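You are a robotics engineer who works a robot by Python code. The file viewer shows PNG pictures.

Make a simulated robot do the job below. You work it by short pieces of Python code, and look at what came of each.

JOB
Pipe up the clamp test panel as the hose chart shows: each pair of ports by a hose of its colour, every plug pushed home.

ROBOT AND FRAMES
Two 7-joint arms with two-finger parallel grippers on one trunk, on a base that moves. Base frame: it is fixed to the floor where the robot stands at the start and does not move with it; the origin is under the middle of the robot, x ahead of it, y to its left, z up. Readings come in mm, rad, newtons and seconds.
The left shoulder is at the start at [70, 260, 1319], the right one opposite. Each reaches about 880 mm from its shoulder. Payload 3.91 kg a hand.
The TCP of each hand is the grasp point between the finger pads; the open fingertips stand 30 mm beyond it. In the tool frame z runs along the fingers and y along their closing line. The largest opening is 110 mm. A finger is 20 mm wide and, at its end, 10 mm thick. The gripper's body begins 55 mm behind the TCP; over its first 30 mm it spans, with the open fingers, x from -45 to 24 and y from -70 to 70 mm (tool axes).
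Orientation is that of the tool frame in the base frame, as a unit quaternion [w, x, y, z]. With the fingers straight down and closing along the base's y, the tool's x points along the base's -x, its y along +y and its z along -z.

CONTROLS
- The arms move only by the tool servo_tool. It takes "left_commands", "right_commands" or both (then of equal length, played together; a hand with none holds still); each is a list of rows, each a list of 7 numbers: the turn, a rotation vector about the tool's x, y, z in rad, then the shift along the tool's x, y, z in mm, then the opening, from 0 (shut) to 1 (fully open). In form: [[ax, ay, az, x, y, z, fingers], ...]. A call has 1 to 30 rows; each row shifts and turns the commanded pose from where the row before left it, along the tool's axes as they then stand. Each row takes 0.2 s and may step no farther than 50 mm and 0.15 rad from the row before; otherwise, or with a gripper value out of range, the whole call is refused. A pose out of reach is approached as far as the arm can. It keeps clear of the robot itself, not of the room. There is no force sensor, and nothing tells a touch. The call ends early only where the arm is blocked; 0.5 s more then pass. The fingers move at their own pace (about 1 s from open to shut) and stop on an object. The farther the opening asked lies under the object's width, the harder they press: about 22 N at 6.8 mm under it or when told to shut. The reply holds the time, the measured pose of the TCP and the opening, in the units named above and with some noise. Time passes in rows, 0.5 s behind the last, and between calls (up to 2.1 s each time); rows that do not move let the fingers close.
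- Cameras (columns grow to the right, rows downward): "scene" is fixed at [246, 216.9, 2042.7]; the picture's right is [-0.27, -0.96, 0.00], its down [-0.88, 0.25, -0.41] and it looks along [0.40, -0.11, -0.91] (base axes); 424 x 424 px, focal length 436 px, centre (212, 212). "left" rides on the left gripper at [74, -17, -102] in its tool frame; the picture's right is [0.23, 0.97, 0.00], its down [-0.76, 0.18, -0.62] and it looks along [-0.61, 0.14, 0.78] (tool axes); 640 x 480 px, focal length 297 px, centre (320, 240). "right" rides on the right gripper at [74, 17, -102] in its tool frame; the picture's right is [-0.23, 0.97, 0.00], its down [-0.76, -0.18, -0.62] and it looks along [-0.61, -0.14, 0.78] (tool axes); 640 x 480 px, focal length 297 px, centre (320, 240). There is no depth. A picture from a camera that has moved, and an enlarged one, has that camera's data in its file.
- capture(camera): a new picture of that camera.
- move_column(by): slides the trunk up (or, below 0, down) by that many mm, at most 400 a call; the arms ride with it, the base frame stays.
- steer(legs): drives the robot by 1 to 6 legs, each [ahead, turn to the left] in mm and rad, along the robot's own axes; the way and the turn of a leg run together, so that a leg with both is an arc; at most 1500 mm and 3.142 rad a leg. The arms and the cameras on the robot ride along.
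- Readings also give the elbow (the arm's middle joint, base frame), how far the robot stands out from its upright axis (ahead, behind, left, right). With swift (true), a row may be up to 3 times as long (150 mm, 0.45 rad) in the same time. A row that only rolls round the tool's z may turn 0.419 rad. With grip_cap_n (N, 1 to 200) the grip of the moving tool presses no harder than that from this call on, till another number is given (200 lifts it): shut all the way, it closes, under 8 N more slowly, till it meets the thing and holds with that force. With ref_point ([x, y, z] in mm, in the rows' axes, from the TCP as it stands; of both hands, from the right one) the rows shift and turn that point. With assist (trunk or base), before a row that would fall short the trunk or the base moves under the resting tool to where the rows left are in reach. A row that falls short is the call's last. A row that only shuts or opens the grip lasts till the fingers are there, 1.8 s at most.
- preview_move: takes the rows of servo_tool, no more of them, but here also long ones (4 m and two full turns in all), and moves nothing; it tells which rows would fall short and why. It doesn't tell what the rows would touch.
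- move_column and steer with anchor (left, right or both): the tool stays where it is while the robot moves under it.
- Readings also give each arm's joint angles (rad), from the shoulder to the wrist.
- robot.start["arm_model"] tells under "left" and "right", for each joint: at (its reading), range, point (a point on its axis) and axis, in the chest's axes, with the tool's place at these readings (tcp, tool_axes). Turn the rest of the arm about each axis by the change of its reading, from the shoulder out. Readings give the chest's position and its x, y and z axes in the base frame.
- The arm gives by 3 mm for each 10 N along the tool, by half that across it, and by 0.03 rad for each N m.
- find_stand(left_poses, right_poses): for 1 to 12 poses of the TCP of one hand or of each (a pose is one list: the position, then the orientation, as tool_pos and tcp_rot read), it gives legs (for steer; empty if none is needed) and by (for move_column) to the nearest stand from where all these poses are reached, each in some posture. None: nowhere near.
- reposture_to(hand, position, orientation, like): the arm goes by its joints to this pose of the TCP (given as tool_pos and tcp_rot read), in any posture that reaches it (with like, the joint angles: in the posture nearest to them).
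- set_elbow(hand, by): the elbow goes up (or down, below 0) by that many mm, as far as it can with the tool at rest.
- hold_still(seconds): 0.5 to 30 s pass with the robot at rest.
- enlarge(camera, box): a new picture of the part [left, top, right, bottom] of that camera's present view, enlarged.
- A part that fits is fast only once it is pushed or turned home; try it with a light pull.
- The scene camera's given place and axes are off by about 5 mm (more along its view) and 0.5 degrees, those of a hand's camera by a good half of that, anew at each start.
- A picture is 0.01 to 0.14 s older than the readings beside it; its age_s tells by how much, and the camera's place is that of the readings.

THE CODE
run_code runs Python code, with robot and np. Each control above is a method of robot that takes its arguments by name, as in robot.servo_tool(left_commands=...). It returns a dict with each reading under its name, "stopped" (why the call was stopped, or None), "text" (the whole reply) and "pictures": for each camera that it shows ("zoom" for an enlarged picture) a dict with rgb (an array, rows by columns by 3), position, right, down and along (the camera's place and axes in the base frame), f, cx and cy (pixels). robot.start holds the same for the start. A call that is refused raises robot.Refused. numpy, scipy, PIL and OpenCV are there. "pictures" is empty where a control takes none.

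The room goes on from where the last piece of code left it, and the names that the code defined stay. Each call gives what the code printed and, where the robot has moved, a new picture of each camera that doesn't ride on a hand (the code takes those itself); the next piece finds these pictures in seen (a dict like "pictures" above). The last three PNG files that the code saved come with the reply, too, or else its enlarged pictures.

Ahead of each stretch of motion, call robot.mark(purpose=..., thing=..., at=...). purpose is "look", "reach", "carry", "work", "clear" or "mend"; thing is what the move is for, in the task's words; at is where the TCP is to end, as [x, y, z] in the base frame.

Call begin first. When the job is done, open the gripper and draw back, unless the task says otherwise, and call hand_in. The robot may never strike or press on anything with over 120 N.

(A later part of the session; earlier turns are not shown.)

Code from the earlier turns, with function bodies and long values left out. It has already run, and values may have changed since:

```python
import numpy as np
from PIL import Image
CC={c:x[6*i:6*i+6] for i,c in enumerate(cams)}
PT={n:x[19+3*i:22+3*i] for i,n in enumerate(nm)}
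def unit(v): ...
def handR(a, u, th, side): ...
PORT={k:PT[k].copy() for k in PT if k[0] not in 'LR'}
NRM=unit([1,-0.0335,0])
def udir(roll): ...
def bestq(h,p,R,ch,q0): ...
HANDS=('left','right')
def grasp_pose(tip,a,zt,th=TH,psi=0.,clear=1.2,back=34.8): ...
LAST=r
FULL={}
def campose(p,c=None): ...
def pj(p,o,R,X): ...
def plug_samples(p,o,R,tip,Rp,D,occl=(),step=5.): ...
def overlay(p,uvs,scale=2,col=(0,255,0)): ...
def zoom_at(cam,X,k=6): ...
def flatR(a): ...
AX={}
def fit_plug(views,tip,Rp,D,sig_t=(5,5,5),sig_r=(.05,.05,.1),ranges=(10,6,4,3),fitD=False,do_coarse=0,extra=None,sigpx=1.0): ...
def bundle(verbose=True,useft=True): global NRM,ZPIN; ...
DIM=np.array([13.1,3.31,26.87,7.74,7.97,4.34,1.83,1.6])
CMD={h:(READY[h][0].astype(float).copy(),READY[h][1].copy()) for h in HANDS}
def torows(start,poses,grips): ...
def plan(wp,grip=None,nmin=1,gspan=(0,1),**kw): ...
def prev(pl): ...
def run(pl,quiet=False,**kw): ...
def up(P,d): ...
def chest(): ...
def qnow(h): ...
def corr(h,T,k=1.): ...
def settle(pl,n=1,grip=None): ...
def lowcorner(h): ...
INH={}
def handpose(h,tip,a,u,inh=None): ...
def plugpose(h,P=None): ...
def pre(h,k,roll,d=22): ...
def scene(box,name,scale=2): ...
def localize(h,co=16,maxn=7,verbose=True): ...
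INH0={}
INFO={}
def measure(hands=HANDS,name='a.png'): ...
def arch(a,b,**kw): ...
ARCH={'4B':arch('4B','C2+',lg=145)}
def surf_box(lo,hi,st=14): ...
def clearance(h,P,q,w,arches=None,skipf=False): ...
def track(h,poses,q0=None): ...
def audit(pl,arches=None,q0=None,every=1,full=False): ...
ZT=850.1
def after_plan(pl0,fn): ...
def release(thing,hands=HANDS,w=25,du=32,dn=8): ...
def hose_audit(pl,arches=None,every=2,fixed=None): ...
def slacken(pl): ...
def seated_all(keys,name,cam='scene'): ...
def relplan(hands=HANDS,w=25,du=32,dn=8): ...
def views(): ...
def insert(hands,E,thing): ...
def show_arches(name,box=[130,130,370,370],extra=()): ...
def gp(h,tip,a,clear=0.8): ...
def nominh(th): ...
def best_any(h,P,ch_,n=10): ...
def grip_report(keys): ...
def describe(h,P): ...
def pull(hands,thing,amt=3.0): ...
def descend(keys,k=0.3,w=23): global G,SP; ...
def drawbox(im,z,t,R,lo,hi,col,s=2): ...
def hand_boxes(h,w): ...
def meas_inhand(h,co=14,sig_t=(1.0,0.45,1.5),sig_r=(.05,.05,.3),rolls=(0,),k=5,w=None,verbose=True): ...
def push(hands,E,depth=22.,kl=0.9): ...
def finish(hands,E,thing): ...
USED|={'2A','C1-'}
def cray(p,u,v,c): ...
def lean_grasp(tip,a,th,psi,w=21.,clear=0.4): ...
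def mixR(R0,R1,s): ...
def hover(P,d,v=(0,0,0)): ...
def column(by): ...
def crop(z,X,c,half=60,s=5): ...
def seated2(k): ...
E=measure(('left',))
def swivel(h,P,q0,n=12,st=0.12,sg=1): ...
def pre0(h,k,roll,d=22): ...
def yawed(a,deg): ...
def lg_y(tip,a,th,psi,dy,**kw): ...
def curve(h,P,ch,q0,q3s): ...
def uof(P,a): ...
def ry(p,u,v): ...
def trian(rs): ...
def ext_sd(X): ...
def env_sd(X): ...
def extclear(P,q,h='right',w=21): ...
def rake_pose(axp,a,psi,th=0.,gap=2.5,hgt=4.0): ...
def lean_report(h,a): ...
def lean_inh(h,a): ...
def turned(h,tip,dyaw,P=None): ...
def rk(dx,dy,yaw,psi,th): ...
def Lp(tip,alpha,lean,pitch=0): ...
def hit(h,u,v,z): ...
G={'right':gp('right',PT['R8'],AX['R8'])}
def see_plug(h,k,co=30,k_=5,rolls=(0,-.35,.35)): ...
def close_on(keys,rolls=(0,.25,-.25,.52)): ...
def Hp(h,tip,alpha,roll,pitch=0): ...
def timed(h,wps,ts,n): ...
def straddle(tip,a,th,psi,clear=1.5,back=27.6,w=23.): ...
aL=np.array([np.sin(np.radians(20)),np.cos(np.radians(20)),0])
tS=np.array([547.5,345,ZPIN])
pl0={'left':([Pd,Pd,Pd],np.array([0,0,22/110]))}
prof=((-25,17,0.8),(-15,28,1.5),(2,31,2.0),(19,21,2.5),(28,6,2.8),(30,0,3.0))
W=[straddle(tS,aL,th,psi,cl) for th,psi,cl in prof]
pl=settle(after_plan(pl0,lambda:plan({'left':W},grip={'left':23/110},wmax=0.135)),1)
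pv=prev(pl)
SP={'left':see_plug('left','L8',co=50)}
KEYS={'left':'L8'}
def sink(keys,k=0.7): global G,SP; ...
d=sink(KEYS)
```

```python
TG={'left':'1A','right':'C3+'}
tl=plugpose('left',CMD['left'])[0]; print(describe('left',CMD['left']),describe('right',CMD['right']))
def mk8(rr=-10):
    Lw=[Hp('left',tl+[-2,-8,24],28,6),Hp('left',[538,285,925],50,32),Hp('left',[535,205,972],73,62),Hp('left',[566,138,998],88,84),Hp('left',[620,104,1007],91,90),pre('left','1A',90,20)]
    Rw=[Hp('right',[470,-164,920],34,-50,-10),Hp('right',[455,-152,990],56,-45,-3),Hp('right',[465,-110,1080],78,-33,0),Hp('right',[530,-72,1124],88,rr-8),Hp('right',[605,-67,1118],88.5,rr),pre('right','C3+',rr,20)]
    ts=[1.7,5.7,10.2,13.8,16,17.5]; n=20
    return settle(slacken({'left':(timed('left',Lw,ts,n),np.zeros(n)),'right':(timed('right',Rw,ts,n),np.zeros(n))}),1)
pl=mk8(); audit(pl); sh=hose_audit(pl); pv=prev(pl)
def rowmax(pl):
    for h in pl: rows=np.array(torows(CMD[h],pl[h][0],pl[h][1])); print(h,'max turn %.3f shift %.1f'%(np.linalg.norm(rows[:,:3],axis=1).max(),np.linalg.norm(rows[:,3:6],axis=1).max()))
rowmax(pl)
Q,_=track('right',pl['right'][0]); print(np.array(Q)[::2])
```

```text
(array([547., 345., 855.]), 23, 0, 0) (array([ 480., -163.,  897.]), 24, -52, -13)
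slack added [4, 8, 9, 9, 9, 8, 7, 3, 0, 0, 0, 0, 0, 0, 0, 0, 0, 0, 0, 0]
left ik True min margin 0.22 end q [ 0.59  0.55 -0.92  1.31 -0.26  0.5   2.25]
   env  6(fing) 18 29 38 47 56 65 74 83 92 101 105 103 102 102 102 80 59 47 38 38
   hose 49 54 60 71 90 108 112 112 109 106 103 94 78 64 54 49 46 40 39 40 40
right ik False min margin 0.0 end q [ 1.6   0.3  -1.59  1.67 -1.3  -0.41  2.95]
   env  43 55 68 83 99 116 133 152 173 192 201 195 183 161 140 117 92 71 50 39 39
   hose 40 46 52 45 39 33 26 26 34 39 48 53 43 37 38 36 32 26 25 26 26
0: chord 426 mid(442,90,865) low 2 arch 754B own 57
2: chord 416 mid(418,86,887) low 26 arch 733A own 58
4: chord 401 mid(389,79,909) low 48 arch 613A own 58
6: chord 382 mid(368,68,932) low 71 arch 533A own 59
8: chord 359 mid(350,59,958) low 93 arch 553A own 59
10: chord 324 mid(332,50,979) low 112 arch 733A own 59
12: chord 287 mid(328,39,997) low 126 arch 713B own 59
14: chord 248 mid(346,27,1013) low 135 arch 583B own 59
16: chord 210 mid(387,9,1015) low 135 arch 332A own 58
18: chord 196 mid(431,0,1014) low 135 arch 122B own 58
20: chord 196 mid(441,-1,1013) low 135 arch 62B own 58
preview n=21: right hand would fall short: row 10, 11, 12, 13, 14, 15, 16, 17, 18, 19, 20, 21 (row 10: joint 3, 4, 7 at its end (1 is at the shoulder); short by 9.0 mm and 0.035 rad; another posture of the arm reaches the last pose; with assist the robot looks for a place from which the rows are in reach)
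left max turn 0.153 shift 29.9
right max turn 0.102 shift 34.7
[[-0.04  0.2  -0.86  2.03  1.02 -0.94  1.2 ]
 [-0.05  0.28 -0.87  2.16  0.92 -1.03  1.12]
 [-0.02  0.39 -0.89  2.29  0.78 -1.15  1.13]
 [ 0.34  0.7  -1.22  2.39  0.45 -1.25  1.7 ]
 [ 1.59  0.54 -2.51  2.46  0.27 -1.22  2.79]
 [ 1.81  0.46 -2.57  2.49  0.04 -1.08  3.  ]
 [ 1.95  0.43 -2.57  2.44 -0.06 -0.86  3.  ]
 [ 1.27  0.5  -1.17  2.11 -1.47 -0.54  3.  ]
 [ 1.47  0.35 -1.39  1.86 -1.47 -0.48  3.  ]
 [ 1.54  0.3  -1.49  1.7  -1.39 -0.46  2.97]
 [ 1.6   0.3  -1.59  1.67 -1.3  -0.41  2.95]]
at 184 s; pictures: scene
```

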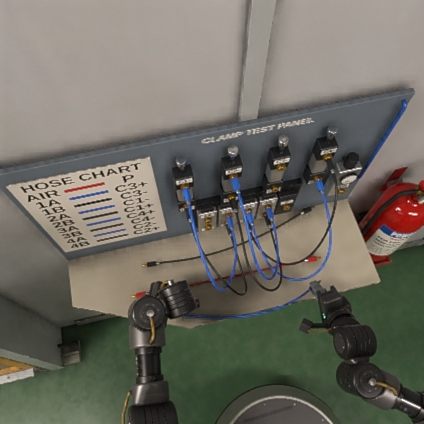

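```python
QF=([1.45,0.3,-1.5,1.5,-1.15,-0.5,2.7],[0.75,0.6,-0.6,1.8,-0.6,-0.8,1.8],[0.7,-0.1,-0.46,1.64,0.45,-1.8,0.15],[0.2,0.6,-0.8,2.2,0.3,-0.8,1.3])
def fam(h,P,seeds=QF):
    out=[]
    for q0 in seeds:
        q,e,mg,J=bestq(h,P[0],P[1],chest(),np.array(q0,float))
        if not any(np.abs(q-o[1]).max()<0.3 for o in out): out.append((mg-e/10,q))
    return sorted(out,key=lambda o:-o[0])
IGN={'C3+'}
for ro in(5,-10,-20,-30,-40,-50):
    P=pre('right','C3+',ro,-13); o=fam('right',P); en,ar=clearance('right',P,o[0][1],14); ke=min(en,key=en.get); ka=min(ar,key=ar.get)
    print(ro,[(round(m,2),q.round(2).tolist()) for m,q in o[:2]],ke,round(en[ke]),ka,round(ar[ka]))
IGN=set()
for tip in([490,-200,1000],[490,-180,1080],[500,-130,1140],[530,-75,1135]):
    for al,ro,pit in((60,-50,-10),(60,-65,-10),(75,-50,-15),(75,-35,-25),(90,-50,-15),(90,-30,-25),(90,-65,-10)):
        P=Hp('right',tip,al,ro,pit); o=fam('right',P); en,ar=clearance('right',P,o[0][1],14); ka=min(ar,key=ar.get); print(tip,al,ro,pit,[(round(m,2),q.round(1).tolist()) for m,q in o[:2]],ka,round(ar[ka]))
```

```text
5 [(np.float64(0.11), [1.75, 0.07, -1.86, 1.4, -1.3, -0.25, 2.89]), (np.float64(0.07), [0.8, -0.09, -0.56, 1.56, 0.1, -1.93, 0.44])] fing 16 4A:rail 44
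-10 [(np.float64(0.18), [1.61, 0.27, -1.62, 1.52, -1.22, -0.36, 2.82]), (np.float64(0.14), [0.72, -0.14, -0.41, 1.63, 0.38, -1.87, 0.16])] fing 16 3B:rail 30
-20 [(np.float64(0.26), [1.49, 0.38, -1.46, 1.58, -1.15, -0.39, 2.74]), (np.float64(0.16), [0.7, -0.18, -0.33, 1.65, 0.72, -1.85, -0.15])] rail 16 3B:rail 12
-30 [(np.float64(0.35), [1.35, 0.47, -1.3, 1.62, -1.06, -0.39, 2.65]), (np.float64(0.15), [0.7, -0.24, -0.22, 1.63, 1.02, -1.85, -0.47])] body 10 3B:rail -2
-40 [(np.float64(0.45), [1.2, 0.53, -1.14, 1.65, -0.96, -0.35, 2.55]), (np.float64(0.08), [0.71, -0.32, -0.04, 1.61, 1.19, -1.87, -0.73])] body -5 3B:body -8
-50 [(np.float64(0.55), [1.05, 0.56, -0.99, 1.65, -0.86, -0.28, 2.45]), (np.float64(0.0), [0.74, -0.4, 0.17, 1.57, 1.3, -1.92, -0.93])] body -3 3B:body -17
[490, -200, 1000] 60 -50 -10 [(np.float64(0.21), [0.3, 0.9, -0.7, 2.3, -0.6, -0.8, 2.7])] 3A:fing 36
[490, -200, 1000] 60 -65 -10 [(np.float64(0.27), [-0.2, 0.5, -0.1, 2.2, -0.7, -0.6, 2.2]), (np.float64(0.27), [-0.1, 0.7, -0.4, 2.2, -0.4, -0.6, 2.3])] 3A:fing 36
[490, -200, 1000] 75 -50 -15 [(np.float64(0.32), [0.3, 0.9, -0.6, 2.2, -0.9, -0.5, 2.7]), (np.float64(-0.16), [0.2, -0.3, 0.3, 2.2, 0.9, -2.1, -0.5])] 3A:fing 42
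[490, -200, 1000] 75 -35 -25 [(np.float64(-0.06), [0.8, 0.8, -0.9, 2.1, -1.3, -0.3, 3.1]), (np.float64(-0.28), [0.3, -0.3, 0.3, 2.1, 0.3, -2.2, 0.1])] 3A:fing2 36
[490, -200, 1000] 90 -50 -15 [(np.float64(0.45), [0.6, 1.0, -0.8, 2.1, -0.8, -0.1, 2.5]), (np.float64(-0.42), [0.4, -0.5, 0.7, 2.1, 0.3, -2.3, -0.5])] 3A:fing 49
[490, -200, 1000] 90 -30 -25 [(np.float64(0.18), [1.2, 0.9, -1.4, 2.0, -1.1, -0.1, 2.8]), (np.float64(-0.5), [0.4, -0.3, 0.4, 2.1, 0.1, -2.3, -0.1])] 3A:fing2 38
[490, -200, 1000] 90 -65 -10 [(np.float64(0.52), [0.2, 0.9, -0.5, 2.0, -0.7, 0.0, 2.3]), (np.float64(-0.57), [0.7, -0.6, 1.3, 2.0, 0.1, -2.4, -0.7])] 3A:fing 52
[490, -180, 1080] 60 -50 -10 [(np.float64(0.02), [0.1, 0.1, -0.4, 2.5, 1.0, -1.9, 0.3]), (np.float64(-0.09), [1.8, 0.8, -2.5, 2.5, 0.2, -1.0, 3.1])] 3A:fing 36
[490, -180, 1080] 60 -65 -10 [(np.float64(0.07), [0.7, 1.0, -1.4, 2.4, 0.1, -0.8, 2.5]), (np.float64(0.07), [0.5, 1.0, -1.0, 2.4, -0.1, -0.8, 2.6])] 3A:fing 35
[490, -180, 1080] 75 -50 -15 [(np.float64(-0.06), [1.7, 1.0, -2.3, 2.4, -0.2, -0.5, 3.0]), (np.float64(-0.09), [1.4, 1.1, -1.8, 2.4, -0.5, -0.5, 3.1])] 3A:fing 40
[490, -180, 1080] 75 -35 -25 [(np.float64(-0.57), [1.0, 0.8, -0.9, 2.2, -1.4, -0.2, 3.3]), (np.float64(-0.8), [0.4, -0.3, 0.3, 2.3, 0.2, -2.4, 0.3])] 3A:fing 39
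[490, -180, 1080] 90 -50 -15 [(np.float64(0.19), [0.8, 1.0, -0.8, 2.2, -1.0, -0.1, 2.8]), (np.float64(-0.94), [0.5, -0.5, 0.6, 2.2, 0.3, -2.4, -0.3])] 3A:fing 42
[490, -180, 1080] 90 -30 -25 [(np.float64(-0.05), [1.3, 0.8, -1.3, 2.1, -1.3, -0.0, 3.0]), (np.float64(-1.42), [0.5, -0.4, 0.3, 2.1, 0.0, -2.5, 0.0])] 3A:fing 41
[490, -180, 1080] 90 -65 -10 [(np.float64(0.33), [0.3, 0.9, -0.4, 2.2, -0.8, -0.1, 2.6]), (np.float64(-1.11), [0.6, -0.6, 1.0, 2.2, 0.3, -2.5, -0.5])] 3A:fing 41
[500, -130, 1140] 60 -50 -10 [(np.float64(-0.02), [0.5, 0.3, -0.8, 2.5, 1.0, -1.9, 0.9]), (np.float64(-0.99), [2.1, 0.3, -2.9, 2.5, 0.5, -1.0, 3.3])] 3B:fing 39
[500, -130, 1140] 60 -65 -10 [(np.float64(-0.01), [1.4, 0.8, -2.1, 2.5, 0.4, -1.1, 2.7]), (np.float64(-0.04), [0.2, -0.1, -0.4, 2.5, 1.1, -1.8, 0.3])] 3B:fing 37
[500, -130, 1140] 75 -50 -15 [(np.float64(-0.26), [0.6, 0.3, -0.7, 2.4, 1.5, -2.2, 0.3]), (np.float64(-0.5), [2.1, 0.6, -2.7, 2.4, 0.1, -0.5, 3.3])] 3B:fing 39
[500, -130, 1140] 75 -35 -25 [(np.float64(-1.18), [0.5, -0.4, 0.1, 2.2, 0.1, -2.5, 0.5]), (np.float64(-1.51), [1.2, 0.6, -0.9, 2.2, -1.6, -0.1, 3.5])] 3B:fing 41
[500, -130, 1140] 90 -50 -15 [(np.float64(-0.1), [1.0, 0.9, -0.9, 2.3, -1.2, -0.2, 3.1]), (np.float64(-1.06), [0.5, -0.4, 0.3, 2.3, 0.4, -2.5, -0.0])] 3B:fing 37
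[500, -130, 1140] 90 -30 -25 [(np.float64(-0.28), [1.4, 0.7, -1.2, 2.1, -1.4, 0.0, 3.2]), (np.float64(-2.04), [0.6, -0.4, 0.2, 2.1, 0.0, -2.5, 0.2])] 3B:fing 39
[500, -130, 1140] 90 -65 -10 [(np.float64(0.17), [0.6, 0.9, -0.6, 2.3, -0.9, -0.2, 2.8]), (np.float64(-0.98), [0.4, -0.4, 0.4, 2.3, 0.7, -2.4, -0.3])] 3B:fing 35
[530, -75, 1135] 60 -50 -10 [(np.float64(0.15), [0.5, 0.2, -0.8, 2.4, 0.9, -1.8, 0.9]), (np.float64(-3.17), [0.8, 0.4, -0.7, 2.3, -1.6, -0.9, 3.5])] 3B:fing2 50
[530, -75, 1135] 60 -65 -10 [(np.float64(0.11), [0.2, -0.2, -0.5, 2.4, 1.2, -1.6, 0.3]), (np.float64(0.02), [1.7, 0.5, -2.4, 2.4, 0.6, -1.1, 3.0])] 3B:fing2 48
[530, -75, 1135] 75 -50 -15 [(np.float64(-0.13), [0.4, -0.2, -0.3, 2.3, 0.8, -2.1, 0.3]), (np.float64(-0.95), [0.9, 0.5, -0.7, 2.2, -1.5, -0.6, 3.4])] 3B:fing2 42
[530, -75, 1135] 75 -35 -25 [(np.float64(-0.53), [0.5, -0.4, -0.0, 2.1, 0.2, -2.3, 0.6]), (np.float64(-1.3), [1.2, 0.4, -0.9, 2.0, -1.6, -0.3, 3.4])] 3B:fing2 46
[530, -75, 1135] 90 -50 -15 [(np.float64(-0.09), [1.0, 0.6, -0.8, 2.1, -1.3, -0.3, 3.1]), (np.float64(-0.43), [0.5, -0.4, 0.1, 2.2, 0.5, -2.3, 0.0])] 3B:fing2 33
[530, -75, 1135] 90 -30 -25 [(np.float64(-0.23), [1.4, 0.5, -1.2, 1.9, -1.4, -0.0, 3.2]), (np.float64(-0.97), [0.6, -0.4, 0.1, 2.0, 0.1, -2.4, 0.3])] 3B:fing2 40
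[530, -75, 1135] 90 -65 -10 [(np.float64(0.19), [0.7, 0.7, -0.6, 2.2, -1.0, -0.3, 2.8]), (np.float64(-0.38), [0.4, -0.5, 0.2, 2.2, 0.9, -2.3, -0.3])] 3B:fing2 28
at 184 s; pictures: none, as the robot has not moved
```

```python
def mk8(rr=-20,n=23):
    Lw=[Hp('left',tl+[-2,-10,24],28,6),Hp('left',[540,270,925],52,32),Hp('left',[545,200,970],73,60),Hp('left',[560,160,990],84,76),Hp('left',[585,125,1002],89,86),Hp('left',[622,103,1007],91,90),pre('left','1A',90,20)]
    Rw=[Hp('right',[478,-164,915],36,-55,-10),Hp('right',[485,-175,965],72,-63,-3),Hp('right',[490,-155,1075],92,-66,2),Hp('right',[515,-100,1128],95,-60,4),Hp('right',[565,-70,1128],94,-42,3),Hp('right',[615,-67,1118],90,rr-6),pre('right','C3+',rr,20)]
    ts=[1.8,6.5,10.8,13.4,16.2,18.8,20.3]
    return settle(slacken({'left':(timed('left',Lw,ts,n),np.zeros(n)),'right':(timed('right',Rw,ts,n),np.zeros(n))}),1)
pl=mk8(); audit(pl); sh=hose_audit(pl); pv=prev(pl); rowmax(pl)
Q,_=track('right',pl['right'][0]); print(np.array(Q)[::2])
```

```text
slack added [3, 6, 10, 17, 25, 34, 39, 39, 40, 42, 42, 41, 28, 5, 0, 0, 0, 0, 0, 0, 0, 0, 0]
left ik True min margin 0.22 end q [ 0.61  0.57 -0.99  1.31 -0.18  0.51  2.3 ]
   env  5(fing) 17 27 35 43 51 59 68 77 88 98 108 109 104 103 103 104 102 88 73 59 48 38 38
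   hose 49 53 56 59 68 83 88 89 84 79 76 75 75 74 67 59 53 50 47 44 40 40 40 40
right ik True min margin 0.12 end q [ 1.47  0.41 -1.43  1.73 -1.22 -0.45  2.86]
   env  42 50 58 65 73 81 91 105 126 151 173 167 159 151 137 120 102 86 71 57 44 37 36 36
   hose 41 48 52 55 52 48 43 34 16 5 6 11 27 17 15 12 14 8 -2(3B:rail) 0(3B:rail) 6 10 11 11
0: chord 426 mid(443,90,865) low 2 arch 754B own 57
2: chord 415 mid(423,82,882) low 22 arch 773A own 58
4: chord 396 mid(398,63,895) low 39 arch 713A own 59
6: chord 372 mid(375,44,909) low 60 arch 613A own 59
8: chord 350 mid(362,31,933) low 83 arch 393A own 60
10: chord 329 mid(354,15,964) low 107 arch 303A own 60
12: chord 315 mid(354,7,993) low 125 arch 513B own 61
14: chord 290 mid(360,14,1011) low 133 arch 453B own 61
16: chord 246 mid(368,10,1012) low 136 arch 473B own 60
18: chord 217 mid(386,4,1015) low 136 arch 362A own 59
20: chord 201 mid(416,0,1016) low 136 arch 202B own 58
22: chord 196 mid(441,-1,1013) low 135 arch 62B own 58
23: chord 196 mid(441,-1,1013) low 135 arch 62B own 58
preview n=24: every row is in reach
left max turn 0.138 shift 18.1
right max turn 0.140 shift 30.2
[[-0.04  0.22 -0.87  2.02  0.98 -0.91  1.27]
 [-0.03  0.43 -0.89  2.1   0.65 -0.87  1.54]
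 [ 0.07  0.69 -0.92  2.12  0.24 -0.69  1.91]
 [ 0.17  0.84 -0.94  2.1   0.   -0.44  2.07]
 [ 0.28  0.92 -0.94  2.11 -0.15 -0.27  2.15]
 [ 0.41  0.98 -0.92  2.15 -0.3  -0.14  2.24]
 [ 0.55  0.99 -0.9   2.2  -0.43 -0.14  2.34]
 [ 0.76  0.9  -0.93  2.23 -0.63 -0.27  2.48]
 [ 1.    0.74 -1.03  2.17 -0.9  -0.43  2.64]
 [ 1.22  0.59 -1.16  2.04 -1.14 -0.49  2.82]
 [ 1.39  0.46 -1.32  1.85 -1.25 -0.48  2.89]
 [ 1.46  0.41 -1.41  1.72 -1.23 -0.45  2.85]]
at 184 s; pictures: scene
```

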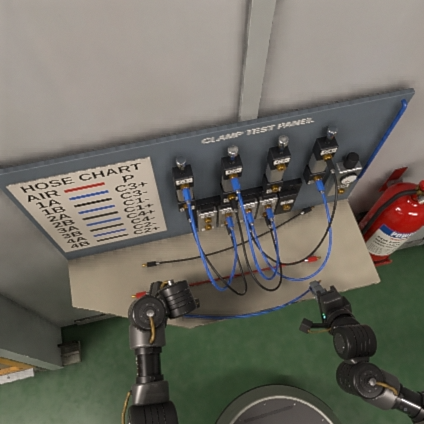

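```python
def mk8(rr=-18,n=23):
    Lw=[Hp('left',tl+[-3,-16,22],28,6),Hp('left',[535,232,925],52,32),Hp('left',[540,168,970],73,60),Hp('left',[558,148,990],84,76),Hp('left',[585,122,1002],89,86),Hp('left',[622,103,1007],91,90),pre('left','1A',90,20)]
    Rw=[Hp('right',[477,-164,915],36,-55,-10),Hp('right',[480,-172,965],72,-63,-3),Hp('right',[486,-152,1075],92,-66,2),Hp('right',[512,-98,1128],95,-59,4),Hp('right',[565,-66,1129],94,-39,3),Hp('right',[615,-65,1119],90,rr-5),pre('right','C3+',rr,20)]
    ts=[1.8,6.5,10.8,13.4,16.2,18.8,20.3]
    return settle(slacken({'left':(timed('left',Lw,ts,n),np.zeros(n)),'right':(timed('right',Rw,ts,n),np.zeros(n))}),1)
def carry_pl(pl,thing,hands=HANDS):
    global E
    pv=prev(pl)
    if 'every row' not in pv['text']: raise RuntimeError('out of reach')
    robot.mark(purpose='carry',thing=thing,at=pl[hands[0]][0][-1][0].tolist()); run(pl); print(LAST['chest axes']); E=measure(hands); views()
pl=mk8(); audit(pl); rowmax(pl)
carry_pl(pl,'blue hose to 1A and C3+')
```

```text
slack added [2, 2, 1, 0, 0, 1, 0, 0, 0, 2, 5, 8, 2, 0, 0, 0, 0, 0, 0, 0, 0, 0, 0]
left ik True min margin 0.22 end q [ 0.68  0.6  -1.17  1.32 -0.01  0.51  2.41]
   env  5(fing) 15 24 33 41 49 57 65 75 84 94 103 105 103 103 103 104 100 87 73 59 48 38 38
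   hose 48 51 52 51 59 73 77 75 71 67 65 66 65 61 57 53 49 47 46 44 40 40 40 40
right ik True min margin 0.07 end q [ 1.51  0.39 -1.48  1.72 -1.22 -0.44  2.88]
   env  42 50 58 66 74 83 93 108 129 155 176 171 163 155 140 122 103 87 73 61 49 42 39 39
   hose 41 50 56 59 58 58 55 44 29 19 20 21 32 20 19 16 20 8 1(3B:rail) 8 11 13 14 14
left max turn 0.138 shift 20.8
right max turn 0.140 shift 33.6
preview n=24: every row is in reach
t 189.4 stopped None trunk 1371.9
  left [ 613.48  124.03 1011.54] err [-1.66  0.93  3.44] [0.15 0.07 0.25] w 12.5 q [ 0.68  0.61 -1.17  1.34 -0.01  0.5   2.42]
  right [ 609.79  -74.52 1136.96] err [0.15 0.62 0.85] [0.05 0.03 0.05] w 12.5 q [ 1.46  0.39 -1.4   1.71 -1.28 -0.46  2.86]
[[1.0, 0.0024, 0.0001], [-0.0024, 1.0, -0.0002], [-0.0001, 0.0002, 1.0]]
left in hand: moved(side,u,axial) [ 0.01 -0.92 -1.81] tilt 30.2 yaw 0.1 inl 0.82
left 1A tip rel port (in,left,up) [-22.76   0.62   3.08] axis deg [-0.11 -0.06] give [-1.49  0.88  3.31]
right in hand: moved(side,u,axial) [-0.31  0.25  0.11] tilt 26.6 yaw -1.0 inl 0.8
right C3+ tip rel port (in,left,up) [-20.21   0.53   1.05] axis deg [-0.15  0.28] give [0.13 0.63 0.85]
at 190 s; pictures: scene, a.png, b.png, c.png
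```

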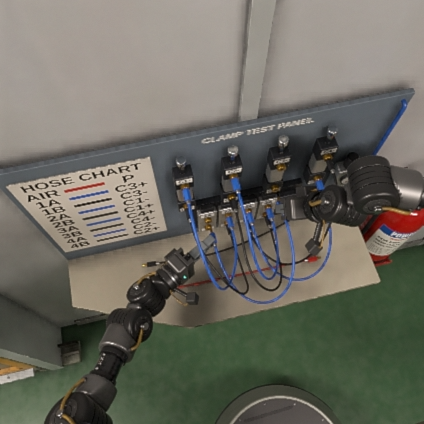

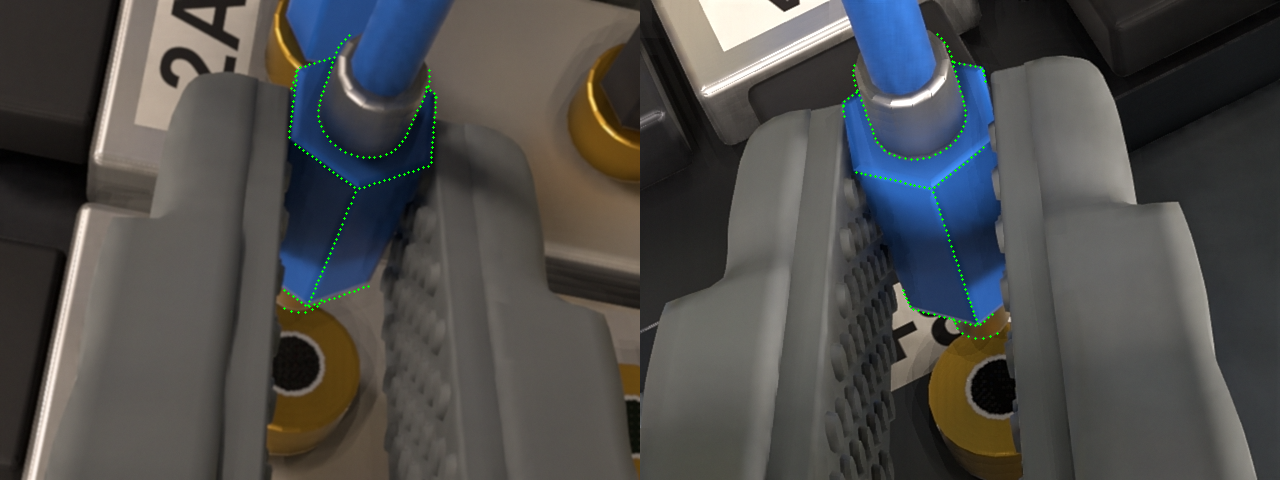

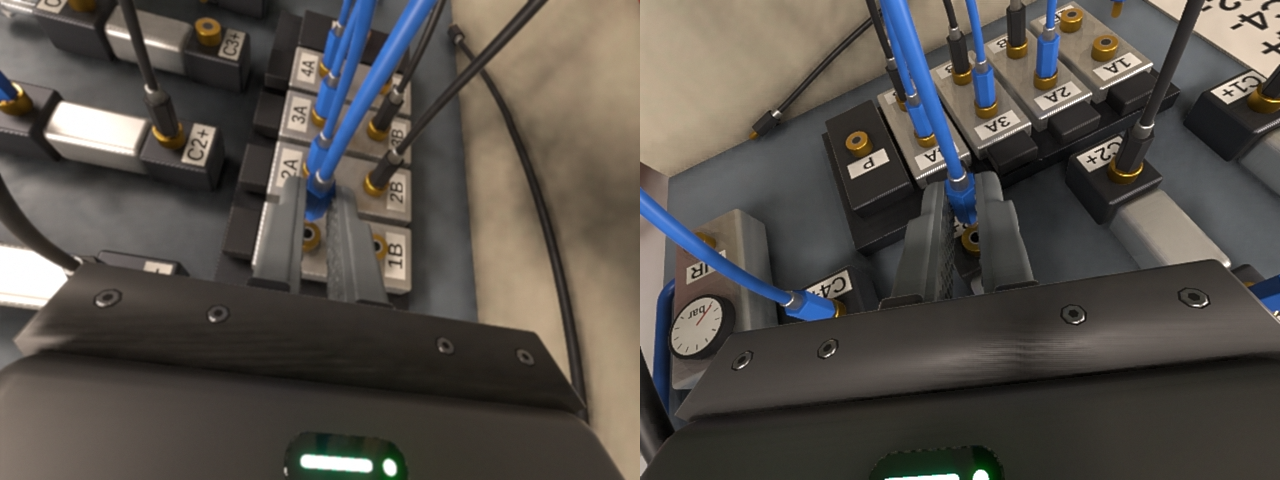

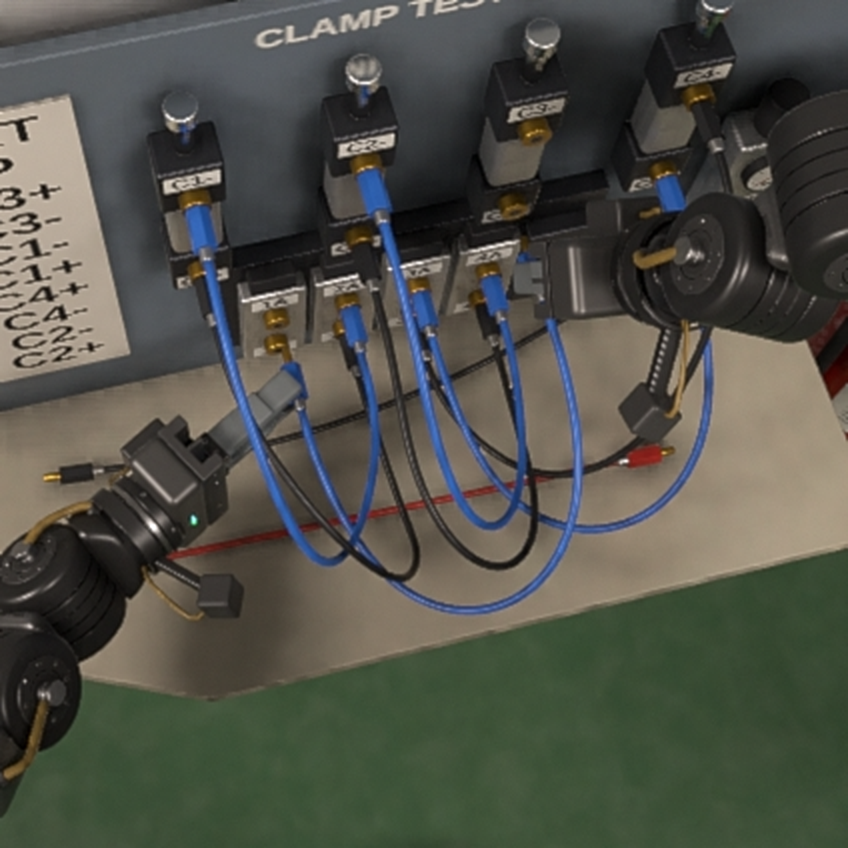

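```python
for h in HANDS:
    INH0[h]=INH[h]; meas_inhand(h,rolls=(0,.12,-.12)); INH0[h]=INH[h]; print(h,INH[h][0],INFO[h]['n'],INFO[h]['sd'][:3])
E=measure(HANDS)
for h in HANDS: localize(h)
E,ok=insert(HANDS,E,'the blue hose in 1A and C3+'); print(ok,LAST['chest axes'])
```

```text
left in hand: moved(side,u,axial) [-0.06 -0.51  0.35] tilt 30.5 yaw -0.4 inl 0.86
left [-22.26  -0.33  42.88] 145 [0.33 0.22 0.64]
right in hand: moved(side,u,axial) [ 0.03  0.06 -0.11] tilt 26.6 yaw -1.0 inl 0.8
right [-26.17  -0.52  40.64] 158 [0.25 0.24 0.61]
left in hand: moved(side,u,axial) [ 0.07 -0.27  0.4 ] tilt 30.5 yaw -0.6 inl 0.8
left 1A tip rel port (in,left,up) [-22.01  -0.05   3.48] axis deg [-0.39  0.68] give [-1.49  0.88  3.31]
right in hand: moved(side,u,axial) [ 0.03  0.04 -0.07] tilt 26.6 yaw -1.0 inl 0.82
right C3+ tip rel port (in,left,up) [-20.39   0.5    1.16] axis deg [-0.17  0.27] give [0.13 0.63 0.85]
left fix [ 0.44  0.41 -0.36] [0.03 0.01 0.02] ['1A', 'C3+'] res 0.2
right fix [-0.22 -0.1   0.04] [ 0.01 -0.02  0.03] ['C3+', 'P', '1A', '1B'] res 0.6
-- line up
left in hand: moved(side,u,axial) [ 0.15 -0.06  0.5 ] tilt 30.2 yaw -0.4 inl 0.87
left 1A tip rel port (in,left,up) [-4.37 -0.22  0.05] axis deg [-0.13 -0.17] give [-0.9   0.3   3.93]
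right in hand: moved(side,u,axial) [ 0.03  0.04 -0.06] tilt 26.6 yaw -1.0 inl 0.84
right C3+ tip rel port (in,left,up) [-2.54 -0.82 -0.88] axis deg [-0.17  0.29] give [-0.69  0.26 -1.2 ]
-- push
left in hand: moved(side,u,axial) [0.09 0.19 0.75] tilt 29.6 yaw -0.3 inl 0.9
left 1A tip rel port (in,left,up) [12.63  0.34 -0.09] axis deg [-0.49 -0.22] give [-9.48  1.29  3.04]
right in hand: moved(side,u,axial) [-0.04  0.23  0.03] tilt 26.2 yaw -1.2 inl 0.84
right C3+ tip rel port (in,left,up) [12.6  -0.08  0.42] axis deg [-0.04 -0.37] give [-9.3   0.24  0.21]
1A scene depth [13.58  0.06 -0.  ] n 41 inl 0.98 sd 0.37
C3+ scene depth [13.3  0.   0. ] n 0 inl 0 sd 3.0
-- pull
left in hand: moved(side,u,axial) [0.03 0.29 0.8 ] tilt 29.4 yaw -0.3 inl 0.87
left 1A tip rel port (in,left,up) [12.17  0.74  0.14] axis deg [ 0.66 -0.29] give [2.38 0.86 2.77]
right in hand: moved(side,u,axial) [ 0.07  0.25 -0.08] tilt 26.2 yaw -1.1 inl 0.86
right C3+ tip rel port (in,left,up) [12.7  -0.09  0.28] axis deg [-0.4   0.57] give [ 3.42 -0.47 -0.23]
1A scene depth [13.4  0.   0. ] n 43 inl 1.0 sd 0.34
C3+ scene depth [13.26  0.01 -0.01] n 5 inl 1.0 sd 0.63
True [[1.0, 0.002, -0.0013], [-0.002, 1.0, -0.0002], [0.0013, 0.0002, 1.0]]
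at 194 s; pictures: scene, a.png, c.png
```

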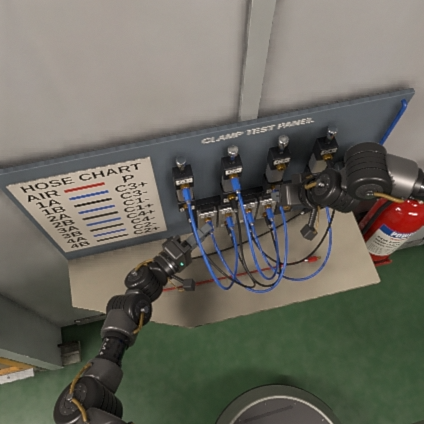

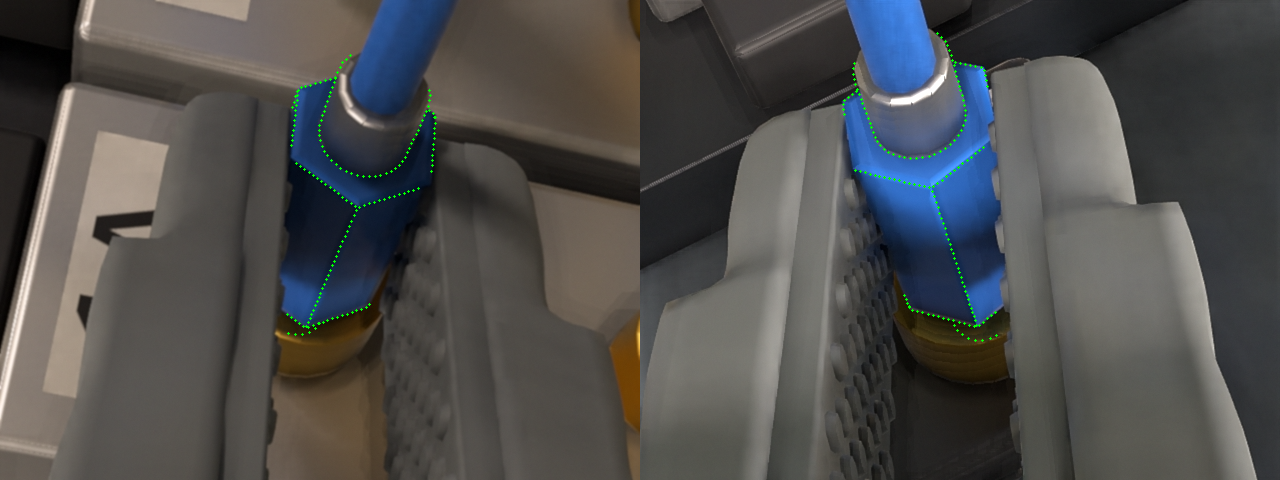

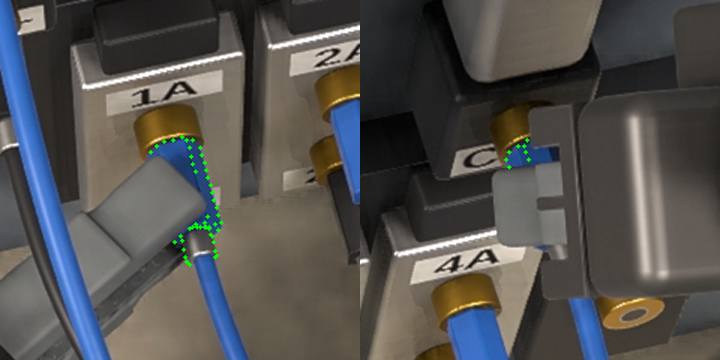

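```python
IGN={'1A','C3+'}; audit(relplan()); IGN=set()
release('blue hose in 1A and C3+')
USED|={'1A','C3+'}; ARCH['1A']=arch('1A','C3+',lg=145)
seated_all(['1A','C3+','2A','2B'],'a.png'); show_arches('c.png')
Image.fromarray(np.hstack([FULL[h]['rgb'] for h in HANDS]).astype(np.uint8)).save('b.png')
print(CMD['left'][0],CMD['right'][0],qnow('left'),qnow('right'))
```

```text
right ik True min margin 0.18 end q [ 1.57  0.39 -1.47  1.63 -1.22 -0.35  2.82]
   env  16 16 15 13(rail)
   hose 15 15 15 15
left ik True min margin 0.59 end q [ 0.7   0.59 -1.11  1.19 -0.09  0.61  2.41]
   env  15 14(fing) 19 26
   hose 46 46 52 61
1A scene depth [13.15  0.03 -0.  ] n 63 inl 1.0 sd 0.3
C3+ scene depth [12.79  0.06 -0.02] n 46 inl 0.98 sd 0.35
2A scene depth [13.13  0.05 -0.01] n 69 inl 0.96 sd 0.3
2B scene depth [12.58 -0.04  0.01] n 54 inl 0.98 sd 0.39
[ 640.28  154.61 1006.12] [ 633.3   -85.79 1166.28] [ 0.74  0.61 -1.19  1.2  -0.01  0.62  2.47] [ 1.52  0.39 -1.38  1.62 -1.3  -0.38  2.8 ]
at 196 s; pictures: scene, a.png, c.png, b.png
```

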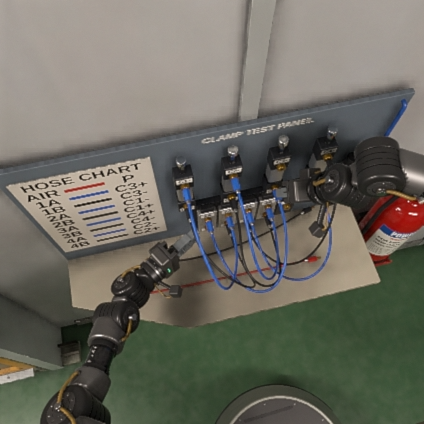

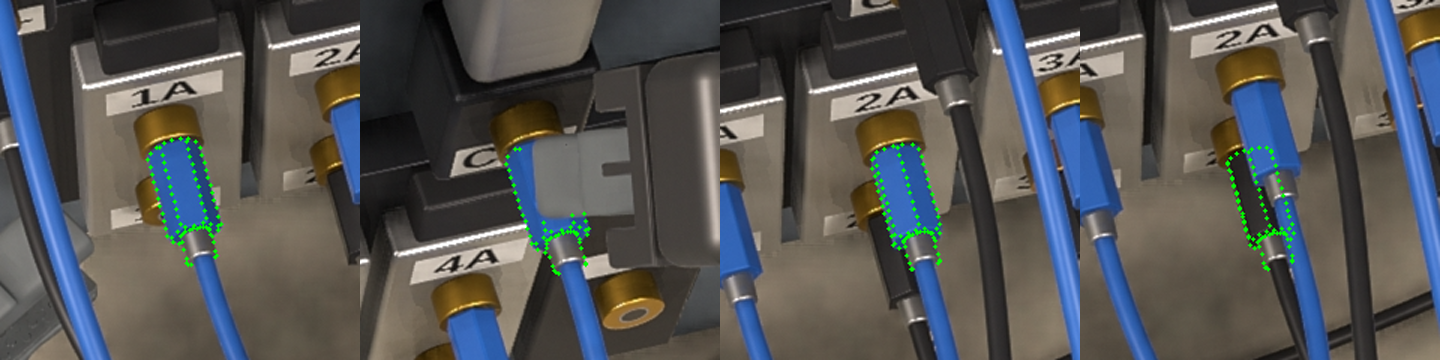

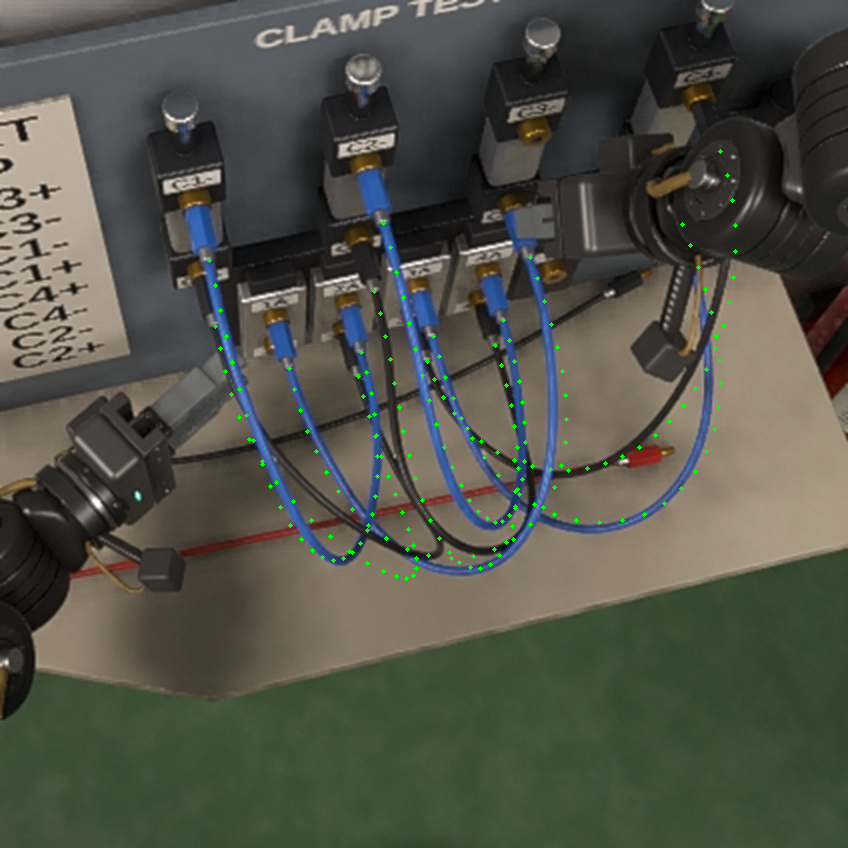

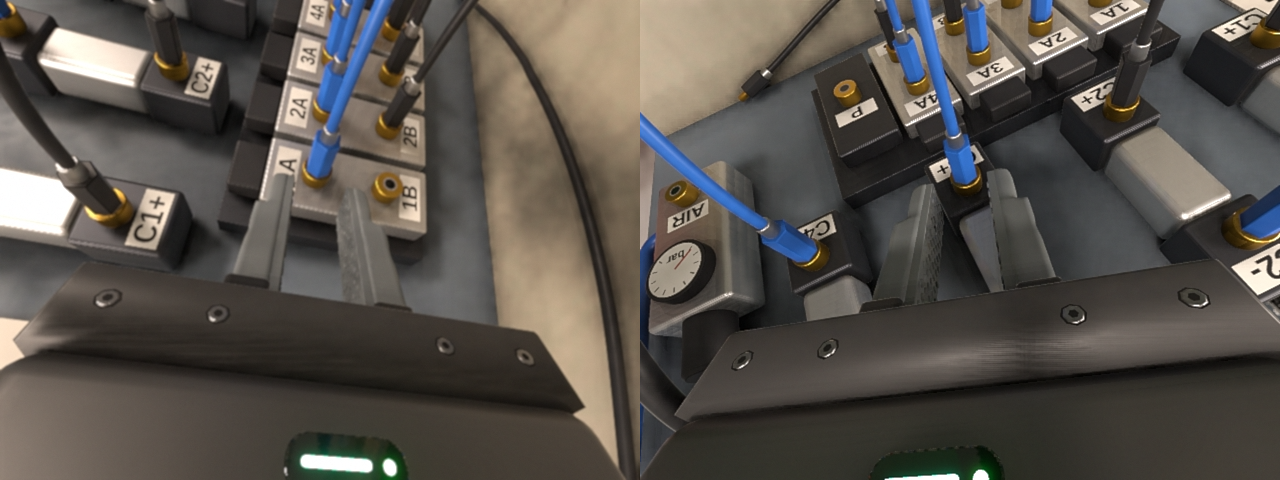

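```python
def hitp(p,c,u,v,z):
    o,R=campose(p,c); d=R@np.array([(u-p['cx'])/p['f'],(v-p['cy'])/p['f'],1.]); X=o+d*(z-o[2])/d[2]
    if np.abs(pj(p,o,R,X)-[u,v]).max()>1: d=R.T@np.array([(u-p['cx'])/p['f'],(v-p['cy'])/p['f'],1.]); X=o+d*(z-o[2])/d[2]
    return X
z1=zoom_at('right',np.array([688,-170,855.]),3.5); Image.fromarray(z1['rgb'].astype(np.uint8)).save('a.png')
z2=zoom_at('scene',np.array([680,-160,855.]),6); Image.fromarray(z2['rgb'].astype(np.uint8)).resize((848,848),Image.LANCZOS).save('b.png')
print(z1['rgb'].shape,z2['rgb'].shape)
for k,a0,t0_ in(('R7',unit([0.24,-0.97,0]),np.array([704,-237,ZPIN])),('L7',AX['L7'],PT['L7']),('R4',AX['R4'],PT['R4']),('L4',AX['L4'],PT['L4'])):
    V=[]
    for cam in(('scene','right') if k=='R7' else ('scene',)):
        z=zoom_at(cam,t0_-22*a0,6); V.append((z,*campose(z,CC[cam]),[]))
    t,Rq,_,inf=fit_plug(V,t0_,flatR(a0),DIM,sig_t=(4,0.7,4),sig_r=(.02,.15,.2),do_coarse=10,ranges=(8,6,4,3,3),sigpx=1.2); print(k,t,Rq[:,2],inf['n'],round(inf['inl'],2))
    if k=='R7': Image.fromarray(overlay(V[1][0],plug_samples(V[1][0],V[1][1],V[1][2],t,Rq,DIM,[])[1],1)).save('c.png'); R7fit=(t,Rq[:,2])
```

```text
(480, 640, 3) (424, 424, 3)
R7 [ 705.7  -238.59  856.88] [ 0.25 -0.97 -0.  ] 137 0.8
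L7 [664.76 297.69 857.21] [ 0.03  1.   -0.  ] 37 0.73
R4 [ 549.98 -201.31  856.79] [-0.03 -1.    0.  ] 83 0.92
L4 [582.74 341.47 856.86] [ 0.05  1.   -0.  ] 40 0.7
at 196 s; pictures: a.png, b.png, c.png
```

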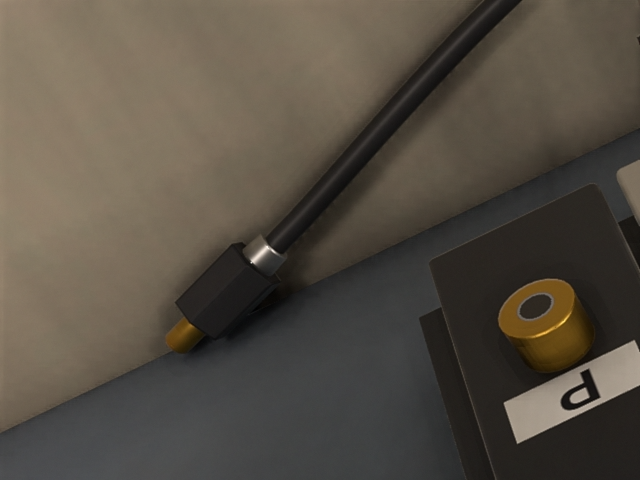

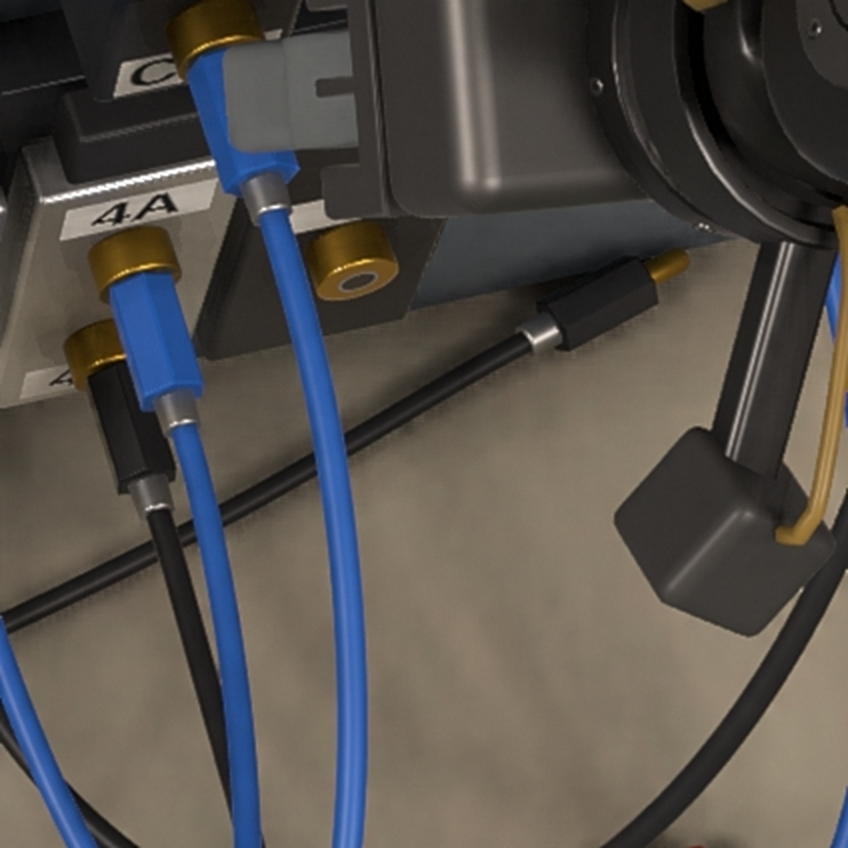

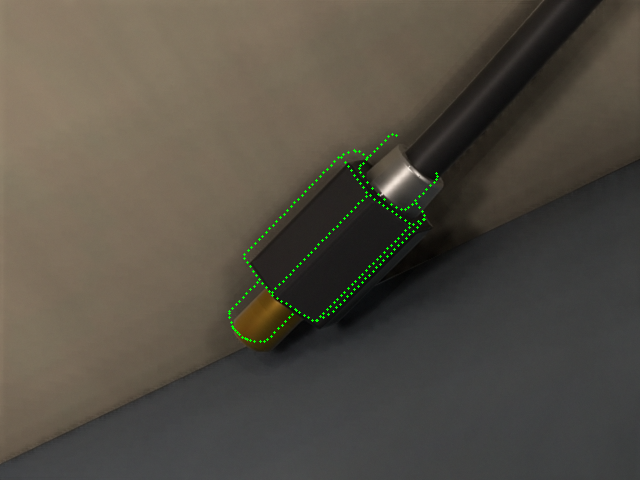

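```python
for u,v in((290,236),(370,143),(440,62),(500,5)): print('hose R',hitp(z1,CC['right'],u,v,ZT+4.5).round(1))
for u,v in((520,345),(400,418),(260,497),(120,568),(10,620)): print('hose S',hitp(z2,CC['scene'],u/2,v/2,ZT+4).round(1))
for u,v in((0,432),(320,285),(640,128)): print('foot',hitp(z1,CC['right'],u,v,ZT).round(1))
PT['R7']=np.array([706.,-238.6,ZPIN]); AX['R7']=unit([0.25,-0.97,0])
def hose_rake(pt,a,psi,th,gap=2.0,hgt=1.2,zc=3.5):
    a=unit([a[0],a[1],0]); s=unit(np.cross(a,[0,0,1])); s=-s if s[0]>0 else s
    ps=np.radians(psi); u=np.cos(ps)*np.array([0,0,1.])+np.sin(ps)*s; R=handR(a,u,np.radians(th),1); n=R[:,1]*np.sign(-R[:,1]@s)
    F=np.array([pt[0],pt[1],ZT+zc])+(3+gap)*n; t=(F[2]-ZT-hgt-10*abs(R[2,0]))/np.cos(ps); e=F-t*u
    return e+10*n-30*R[:,2],R
for y in(-125,-140,-155):
    x=694.5+0.27*(-190-y)*1.0
    for psi,th in((35,-35),(42,-25),(42,-35),(50,-15),(50,-28)):
        for yaw in(14,0):
            P=hose_rake([x,y],yawed(np.array([0,-1.,0]),yaw),psi,th); o=fam('right',P,([0.43,0.02,0.33,1.23,-0.43,-0.99,1.71],)); en,ar=clearance('right',P,o[0][1],0); en2,ar2=clearance('right',hover(P,20),o[0][1],0)
            fb=surf_box(*hand_boxes('right',0)['fing'])@P[1].T+P[0]
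            print(y,psi,th,yaw,'mg%.2f'%o[0][0],'tip-panel %.1f'%(715+0.029*fb[:,1]-fb[:,0]).min(),{k:round(min(v,en2[k])) for k,v in en.items() if min(v,en2[k])<20 and k!='fing'},'arch',round(min(min(ar.values()),min(ar2.values()))))
```

```text
hose R [ 696.1 -187.   854.6]
hose R [ 684.3 -149.7  854.6]
hose R [ 674.8 -119.2  854.6]
hose R [669.6 -96.1 854.6]
hose S [ 694.8 -192.9  854.1]
hose S [ 683.7 -157.1  854.1]
hose S [ 672.6 -116.5  854.1]
hose S [663.6 -77.1 854.1]
hose S [657.6 -46.8 854.1]
foot [ 709.4 -304.7  850.1]
foot [ 714.2 -191.3  850.1]
foot [716.4 -74.8 850.1]
-125 35 -35 14 mg0.41 tip-panel 9.0 {'fing2': 9, 'rail': -7, 'body': 3, 'flange': -1, 'w6': -3} arch 57
-125 35 -35 0 mg0.57 tip-panel 10.1 {'fing2': 10, 'rail': 7} arch 45
-125 42 -25 14 mg0.62 tip-panel 9.2 {'fing2': 10, 'rail': 4} arch 37
-125 42 -25 0 mg0.51 tip-panel 10.5 {'fing2': 10, 'rail': 7} arch 20
-125 42 -35 14 mg0.60 tip-panel 9.4 {'fing2': 8, 'rail': -1, 'body': 10, 'flange': 14, 'w6': 13} arch 61
-125 42 -35 0 mg0.52 tip-panel 10.5 {'fing2': 8, 'rail': 11} arch 46
-125 50 -15 14 mg0.61 tip-panel 9.3 {'fing2': 8, 'rail': 12} arch 20
-125 50 -15 0 mg0.56 tip-panel 10.8 {'fing2': 8, 'rail': 17} arch -4
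-125 50 -28 14 mg0.66 tip-panel 9.5 {'fing2': 7, 'rail': 12} arch 53
-125 50 -28 0 mg0.58 tip-panel 10.8 {'fing2': 7, 'rail': 12} arch 31
-140 35 -35 14 mg0.39 tip-panel 4.5 {'fing2': 4, 'rail': -12, 'body': -1, 'flange': -4, 'w6': -1} arch 57
-140 35 -35 0 mg0.57 tip-panel 5.6 {'fing2': 9, 'rail': 3, 'flange': 15, 'w6': 16} arch 58
-140 42 -25 14 mg0.66 tip-panel 4.7 {'fing2': 9, 'rail': 6, 'body': 18, 'flange': 18} arch 51
-140 42 -25 0 mg0.42 tip-panel 6.0 {'fing2': 10, 'rail': 9} arch 30
-140 42 -35 14 mg0.42 tip-panel 4.9 {'fing2': 7, 'rail': -5, 'body': 6, 'flange': 7, 'w6': 12} arch 63
-140 42 -35 0 mg0.62 tip-panel 6.0 {'fing2': 8, 'rail': 13} arch 61
-140 50 -15 14 mg0.67 tip-panel 4.8 {'fing2': 8, 'rail': 15} arch 34
-140 50 -15 0 mg0.62 tip-panel 6.3 {'fing2': 8, 'rail': 16} arch 9
-140 50 -28 14 mg0.67 tip-panel 5.0 {'fing2': 7, 'rail': 12} arch 65
-140 50 -28 0 mg0.60 tip-panel 6.3 {'fing2': 7, 'rail': 12} arch 45
-155 35 -35 14 mg0.39 tip-panel 0.0 {'fing2': 0, 'rail': -16, 'body': -6, 'flange': -8, 'w6': 3} arch 60
-155 35 -35 0 mg0.56 tip-panel 1.1 {'fing2': 4, 'rail': -1, 'flange': 11, 'w6': 11} arch 57
-155 42 -25 14 mg0.64 tip-panel 0.2 {'fing2': 4, 'rail': -3, 'body': 15, 'flange': 13, 'w6': 16} arch 63
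-155 42 -25 0 mg0.60 tip-panel 1.5 {'fing2': 8, 'rail': 13} arch 45
-155 42 -35 14 mg0.41 tip-panel 0.4 {'fing2': 2, 'rail': -7, 'body': 1, 'flange': 5, 'w6': 19} arch 68
-155 42 -35 0 mg0.60 tip-panel 1.6 {'fing2': 7, 'rail': 9} arch 61
-155 50 -15 14 mg0.68 tip-panel 0.3 {'fing2': 8, 'rail': 18} arch 47
-155 50 -15 0 mg0.59 tip-panel 1.8 {'fing2': 8, 'rail': 16} arch 20
-155 50 -28 14 mg0.66 tip-panel 0.6 {'fing2': 6, 'rail': 10, 'body': 19} arch 67
-155 50 -28 0 mg0.63 tip-panel 1.8 {'fing2': 7, 'rail': 12} arch 59
at 196 s; pictures: none, as the robot has not moved
```

```python
QL=([0.6,0.2,-0.4,1.1,0.0,-1.6,1.8],[0.7,0.55,-1.1,1.2,-0.1,0.6,2.4],[0.75,0.1,0.1,0.8,-1.0,-1.0,2.5])
for th in(10,14,18,22,26):
    P=grasp_pose(PT['L7'],AX['L7'],ZT,th=np.radians(th),back=37,clear=0.8); o=fam('left',P,QL); en,ar=clearance('left',P,o[0][1],23,skipf=True); en2,ar2=clearance('left',up(P,20),o[0][1],23,skipf=True)
    s='%d grasp mg%.2f %s %s arch %d'%(th,o[0][0],o[0][1],{k:round(min(v,en2[k])) for k,v in en.items() if min(v,en2[k])<25},min(min(ar.values()),min(ar2.values())))
    IGN={'1B'}; P=handpose('left',PORT['1B']+13*NRM,NRM,udir(90),inh=nominh(np.radians(th))); o=fam('left',P,QL[1:2]); en,ar=clearance('left',P,o[0][1],25); IGN=set()
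    print(s,'| 1B mg%.2f'%o[0][0],o[0][1],{k:round(v) for k,v in en.items() if v<25},'arch',round(min(ar.values())))
```

```text
10 grasp mg0.51 [ 0.84  0.1  -0.26  0.66 -0.7  -1.44  2.27] {'rail': 13, 'cam': 19, 'flange': 25, 'w6': 8} arch 23 | 1B mg-0.27 [ 0.93  0.16 -1.48  0.19  0.    1.41  2.51] {'fing': 13, 'fing2': 13, 'body': 14} arch 21
14 grasp mg0.50 [ 0.84  0.1  -0.34  0.66 -0.67 -1.46  2.29] {'rail': 14, 'cam': 12, 'w6': 7} arch 10 | 1B mg0.41 [ 0.91  0.27 -1.4   0.45 -0.1   1.22  2.41] {'fing': 13, 'fing2': 13, 'body': 22} arch 20
18 grasp mg0.49 [ 0.85  0.09 -0.42  0.67 -0.63 -1.47  2.31] {'rail': 14, 'cam': 11, 'w6': 4} arch 1 | 1B mg0.59 [ 0.86  0.34 -1.27  0.63 -0.24  1.06  2.28] {'fing': 14, 'fing2': 13} arch 20
22 grasp mg0.49 [ 0.85  0.08 -0.5   0.66 -0.57 -1.49  2.31] {'rail': 15, 'cam': 6, 'w6': 1} arch 0 | 1B mg0.71 [ 0.79  0.38 -1.12  0.75 -0.33  0.92  2.18] {'fing': 14, 'fing2': 12} arch 19
26 grasp mg0.47 [ 0.86  0.07 -0.58  0.65 -0.5  -1.51  2.3 ] {'rail': 15, 'cam': 2, 'stalk': 21, 'w6': -5} arch 1 | 1B mg0.80 [ 0.72  0.4  -0.99  0.85 -0.38  0.79  2.12] {'fing': 15, 'fing2': 12} arch 19
at 196 s; pictures: none, as the robot has not moved
```

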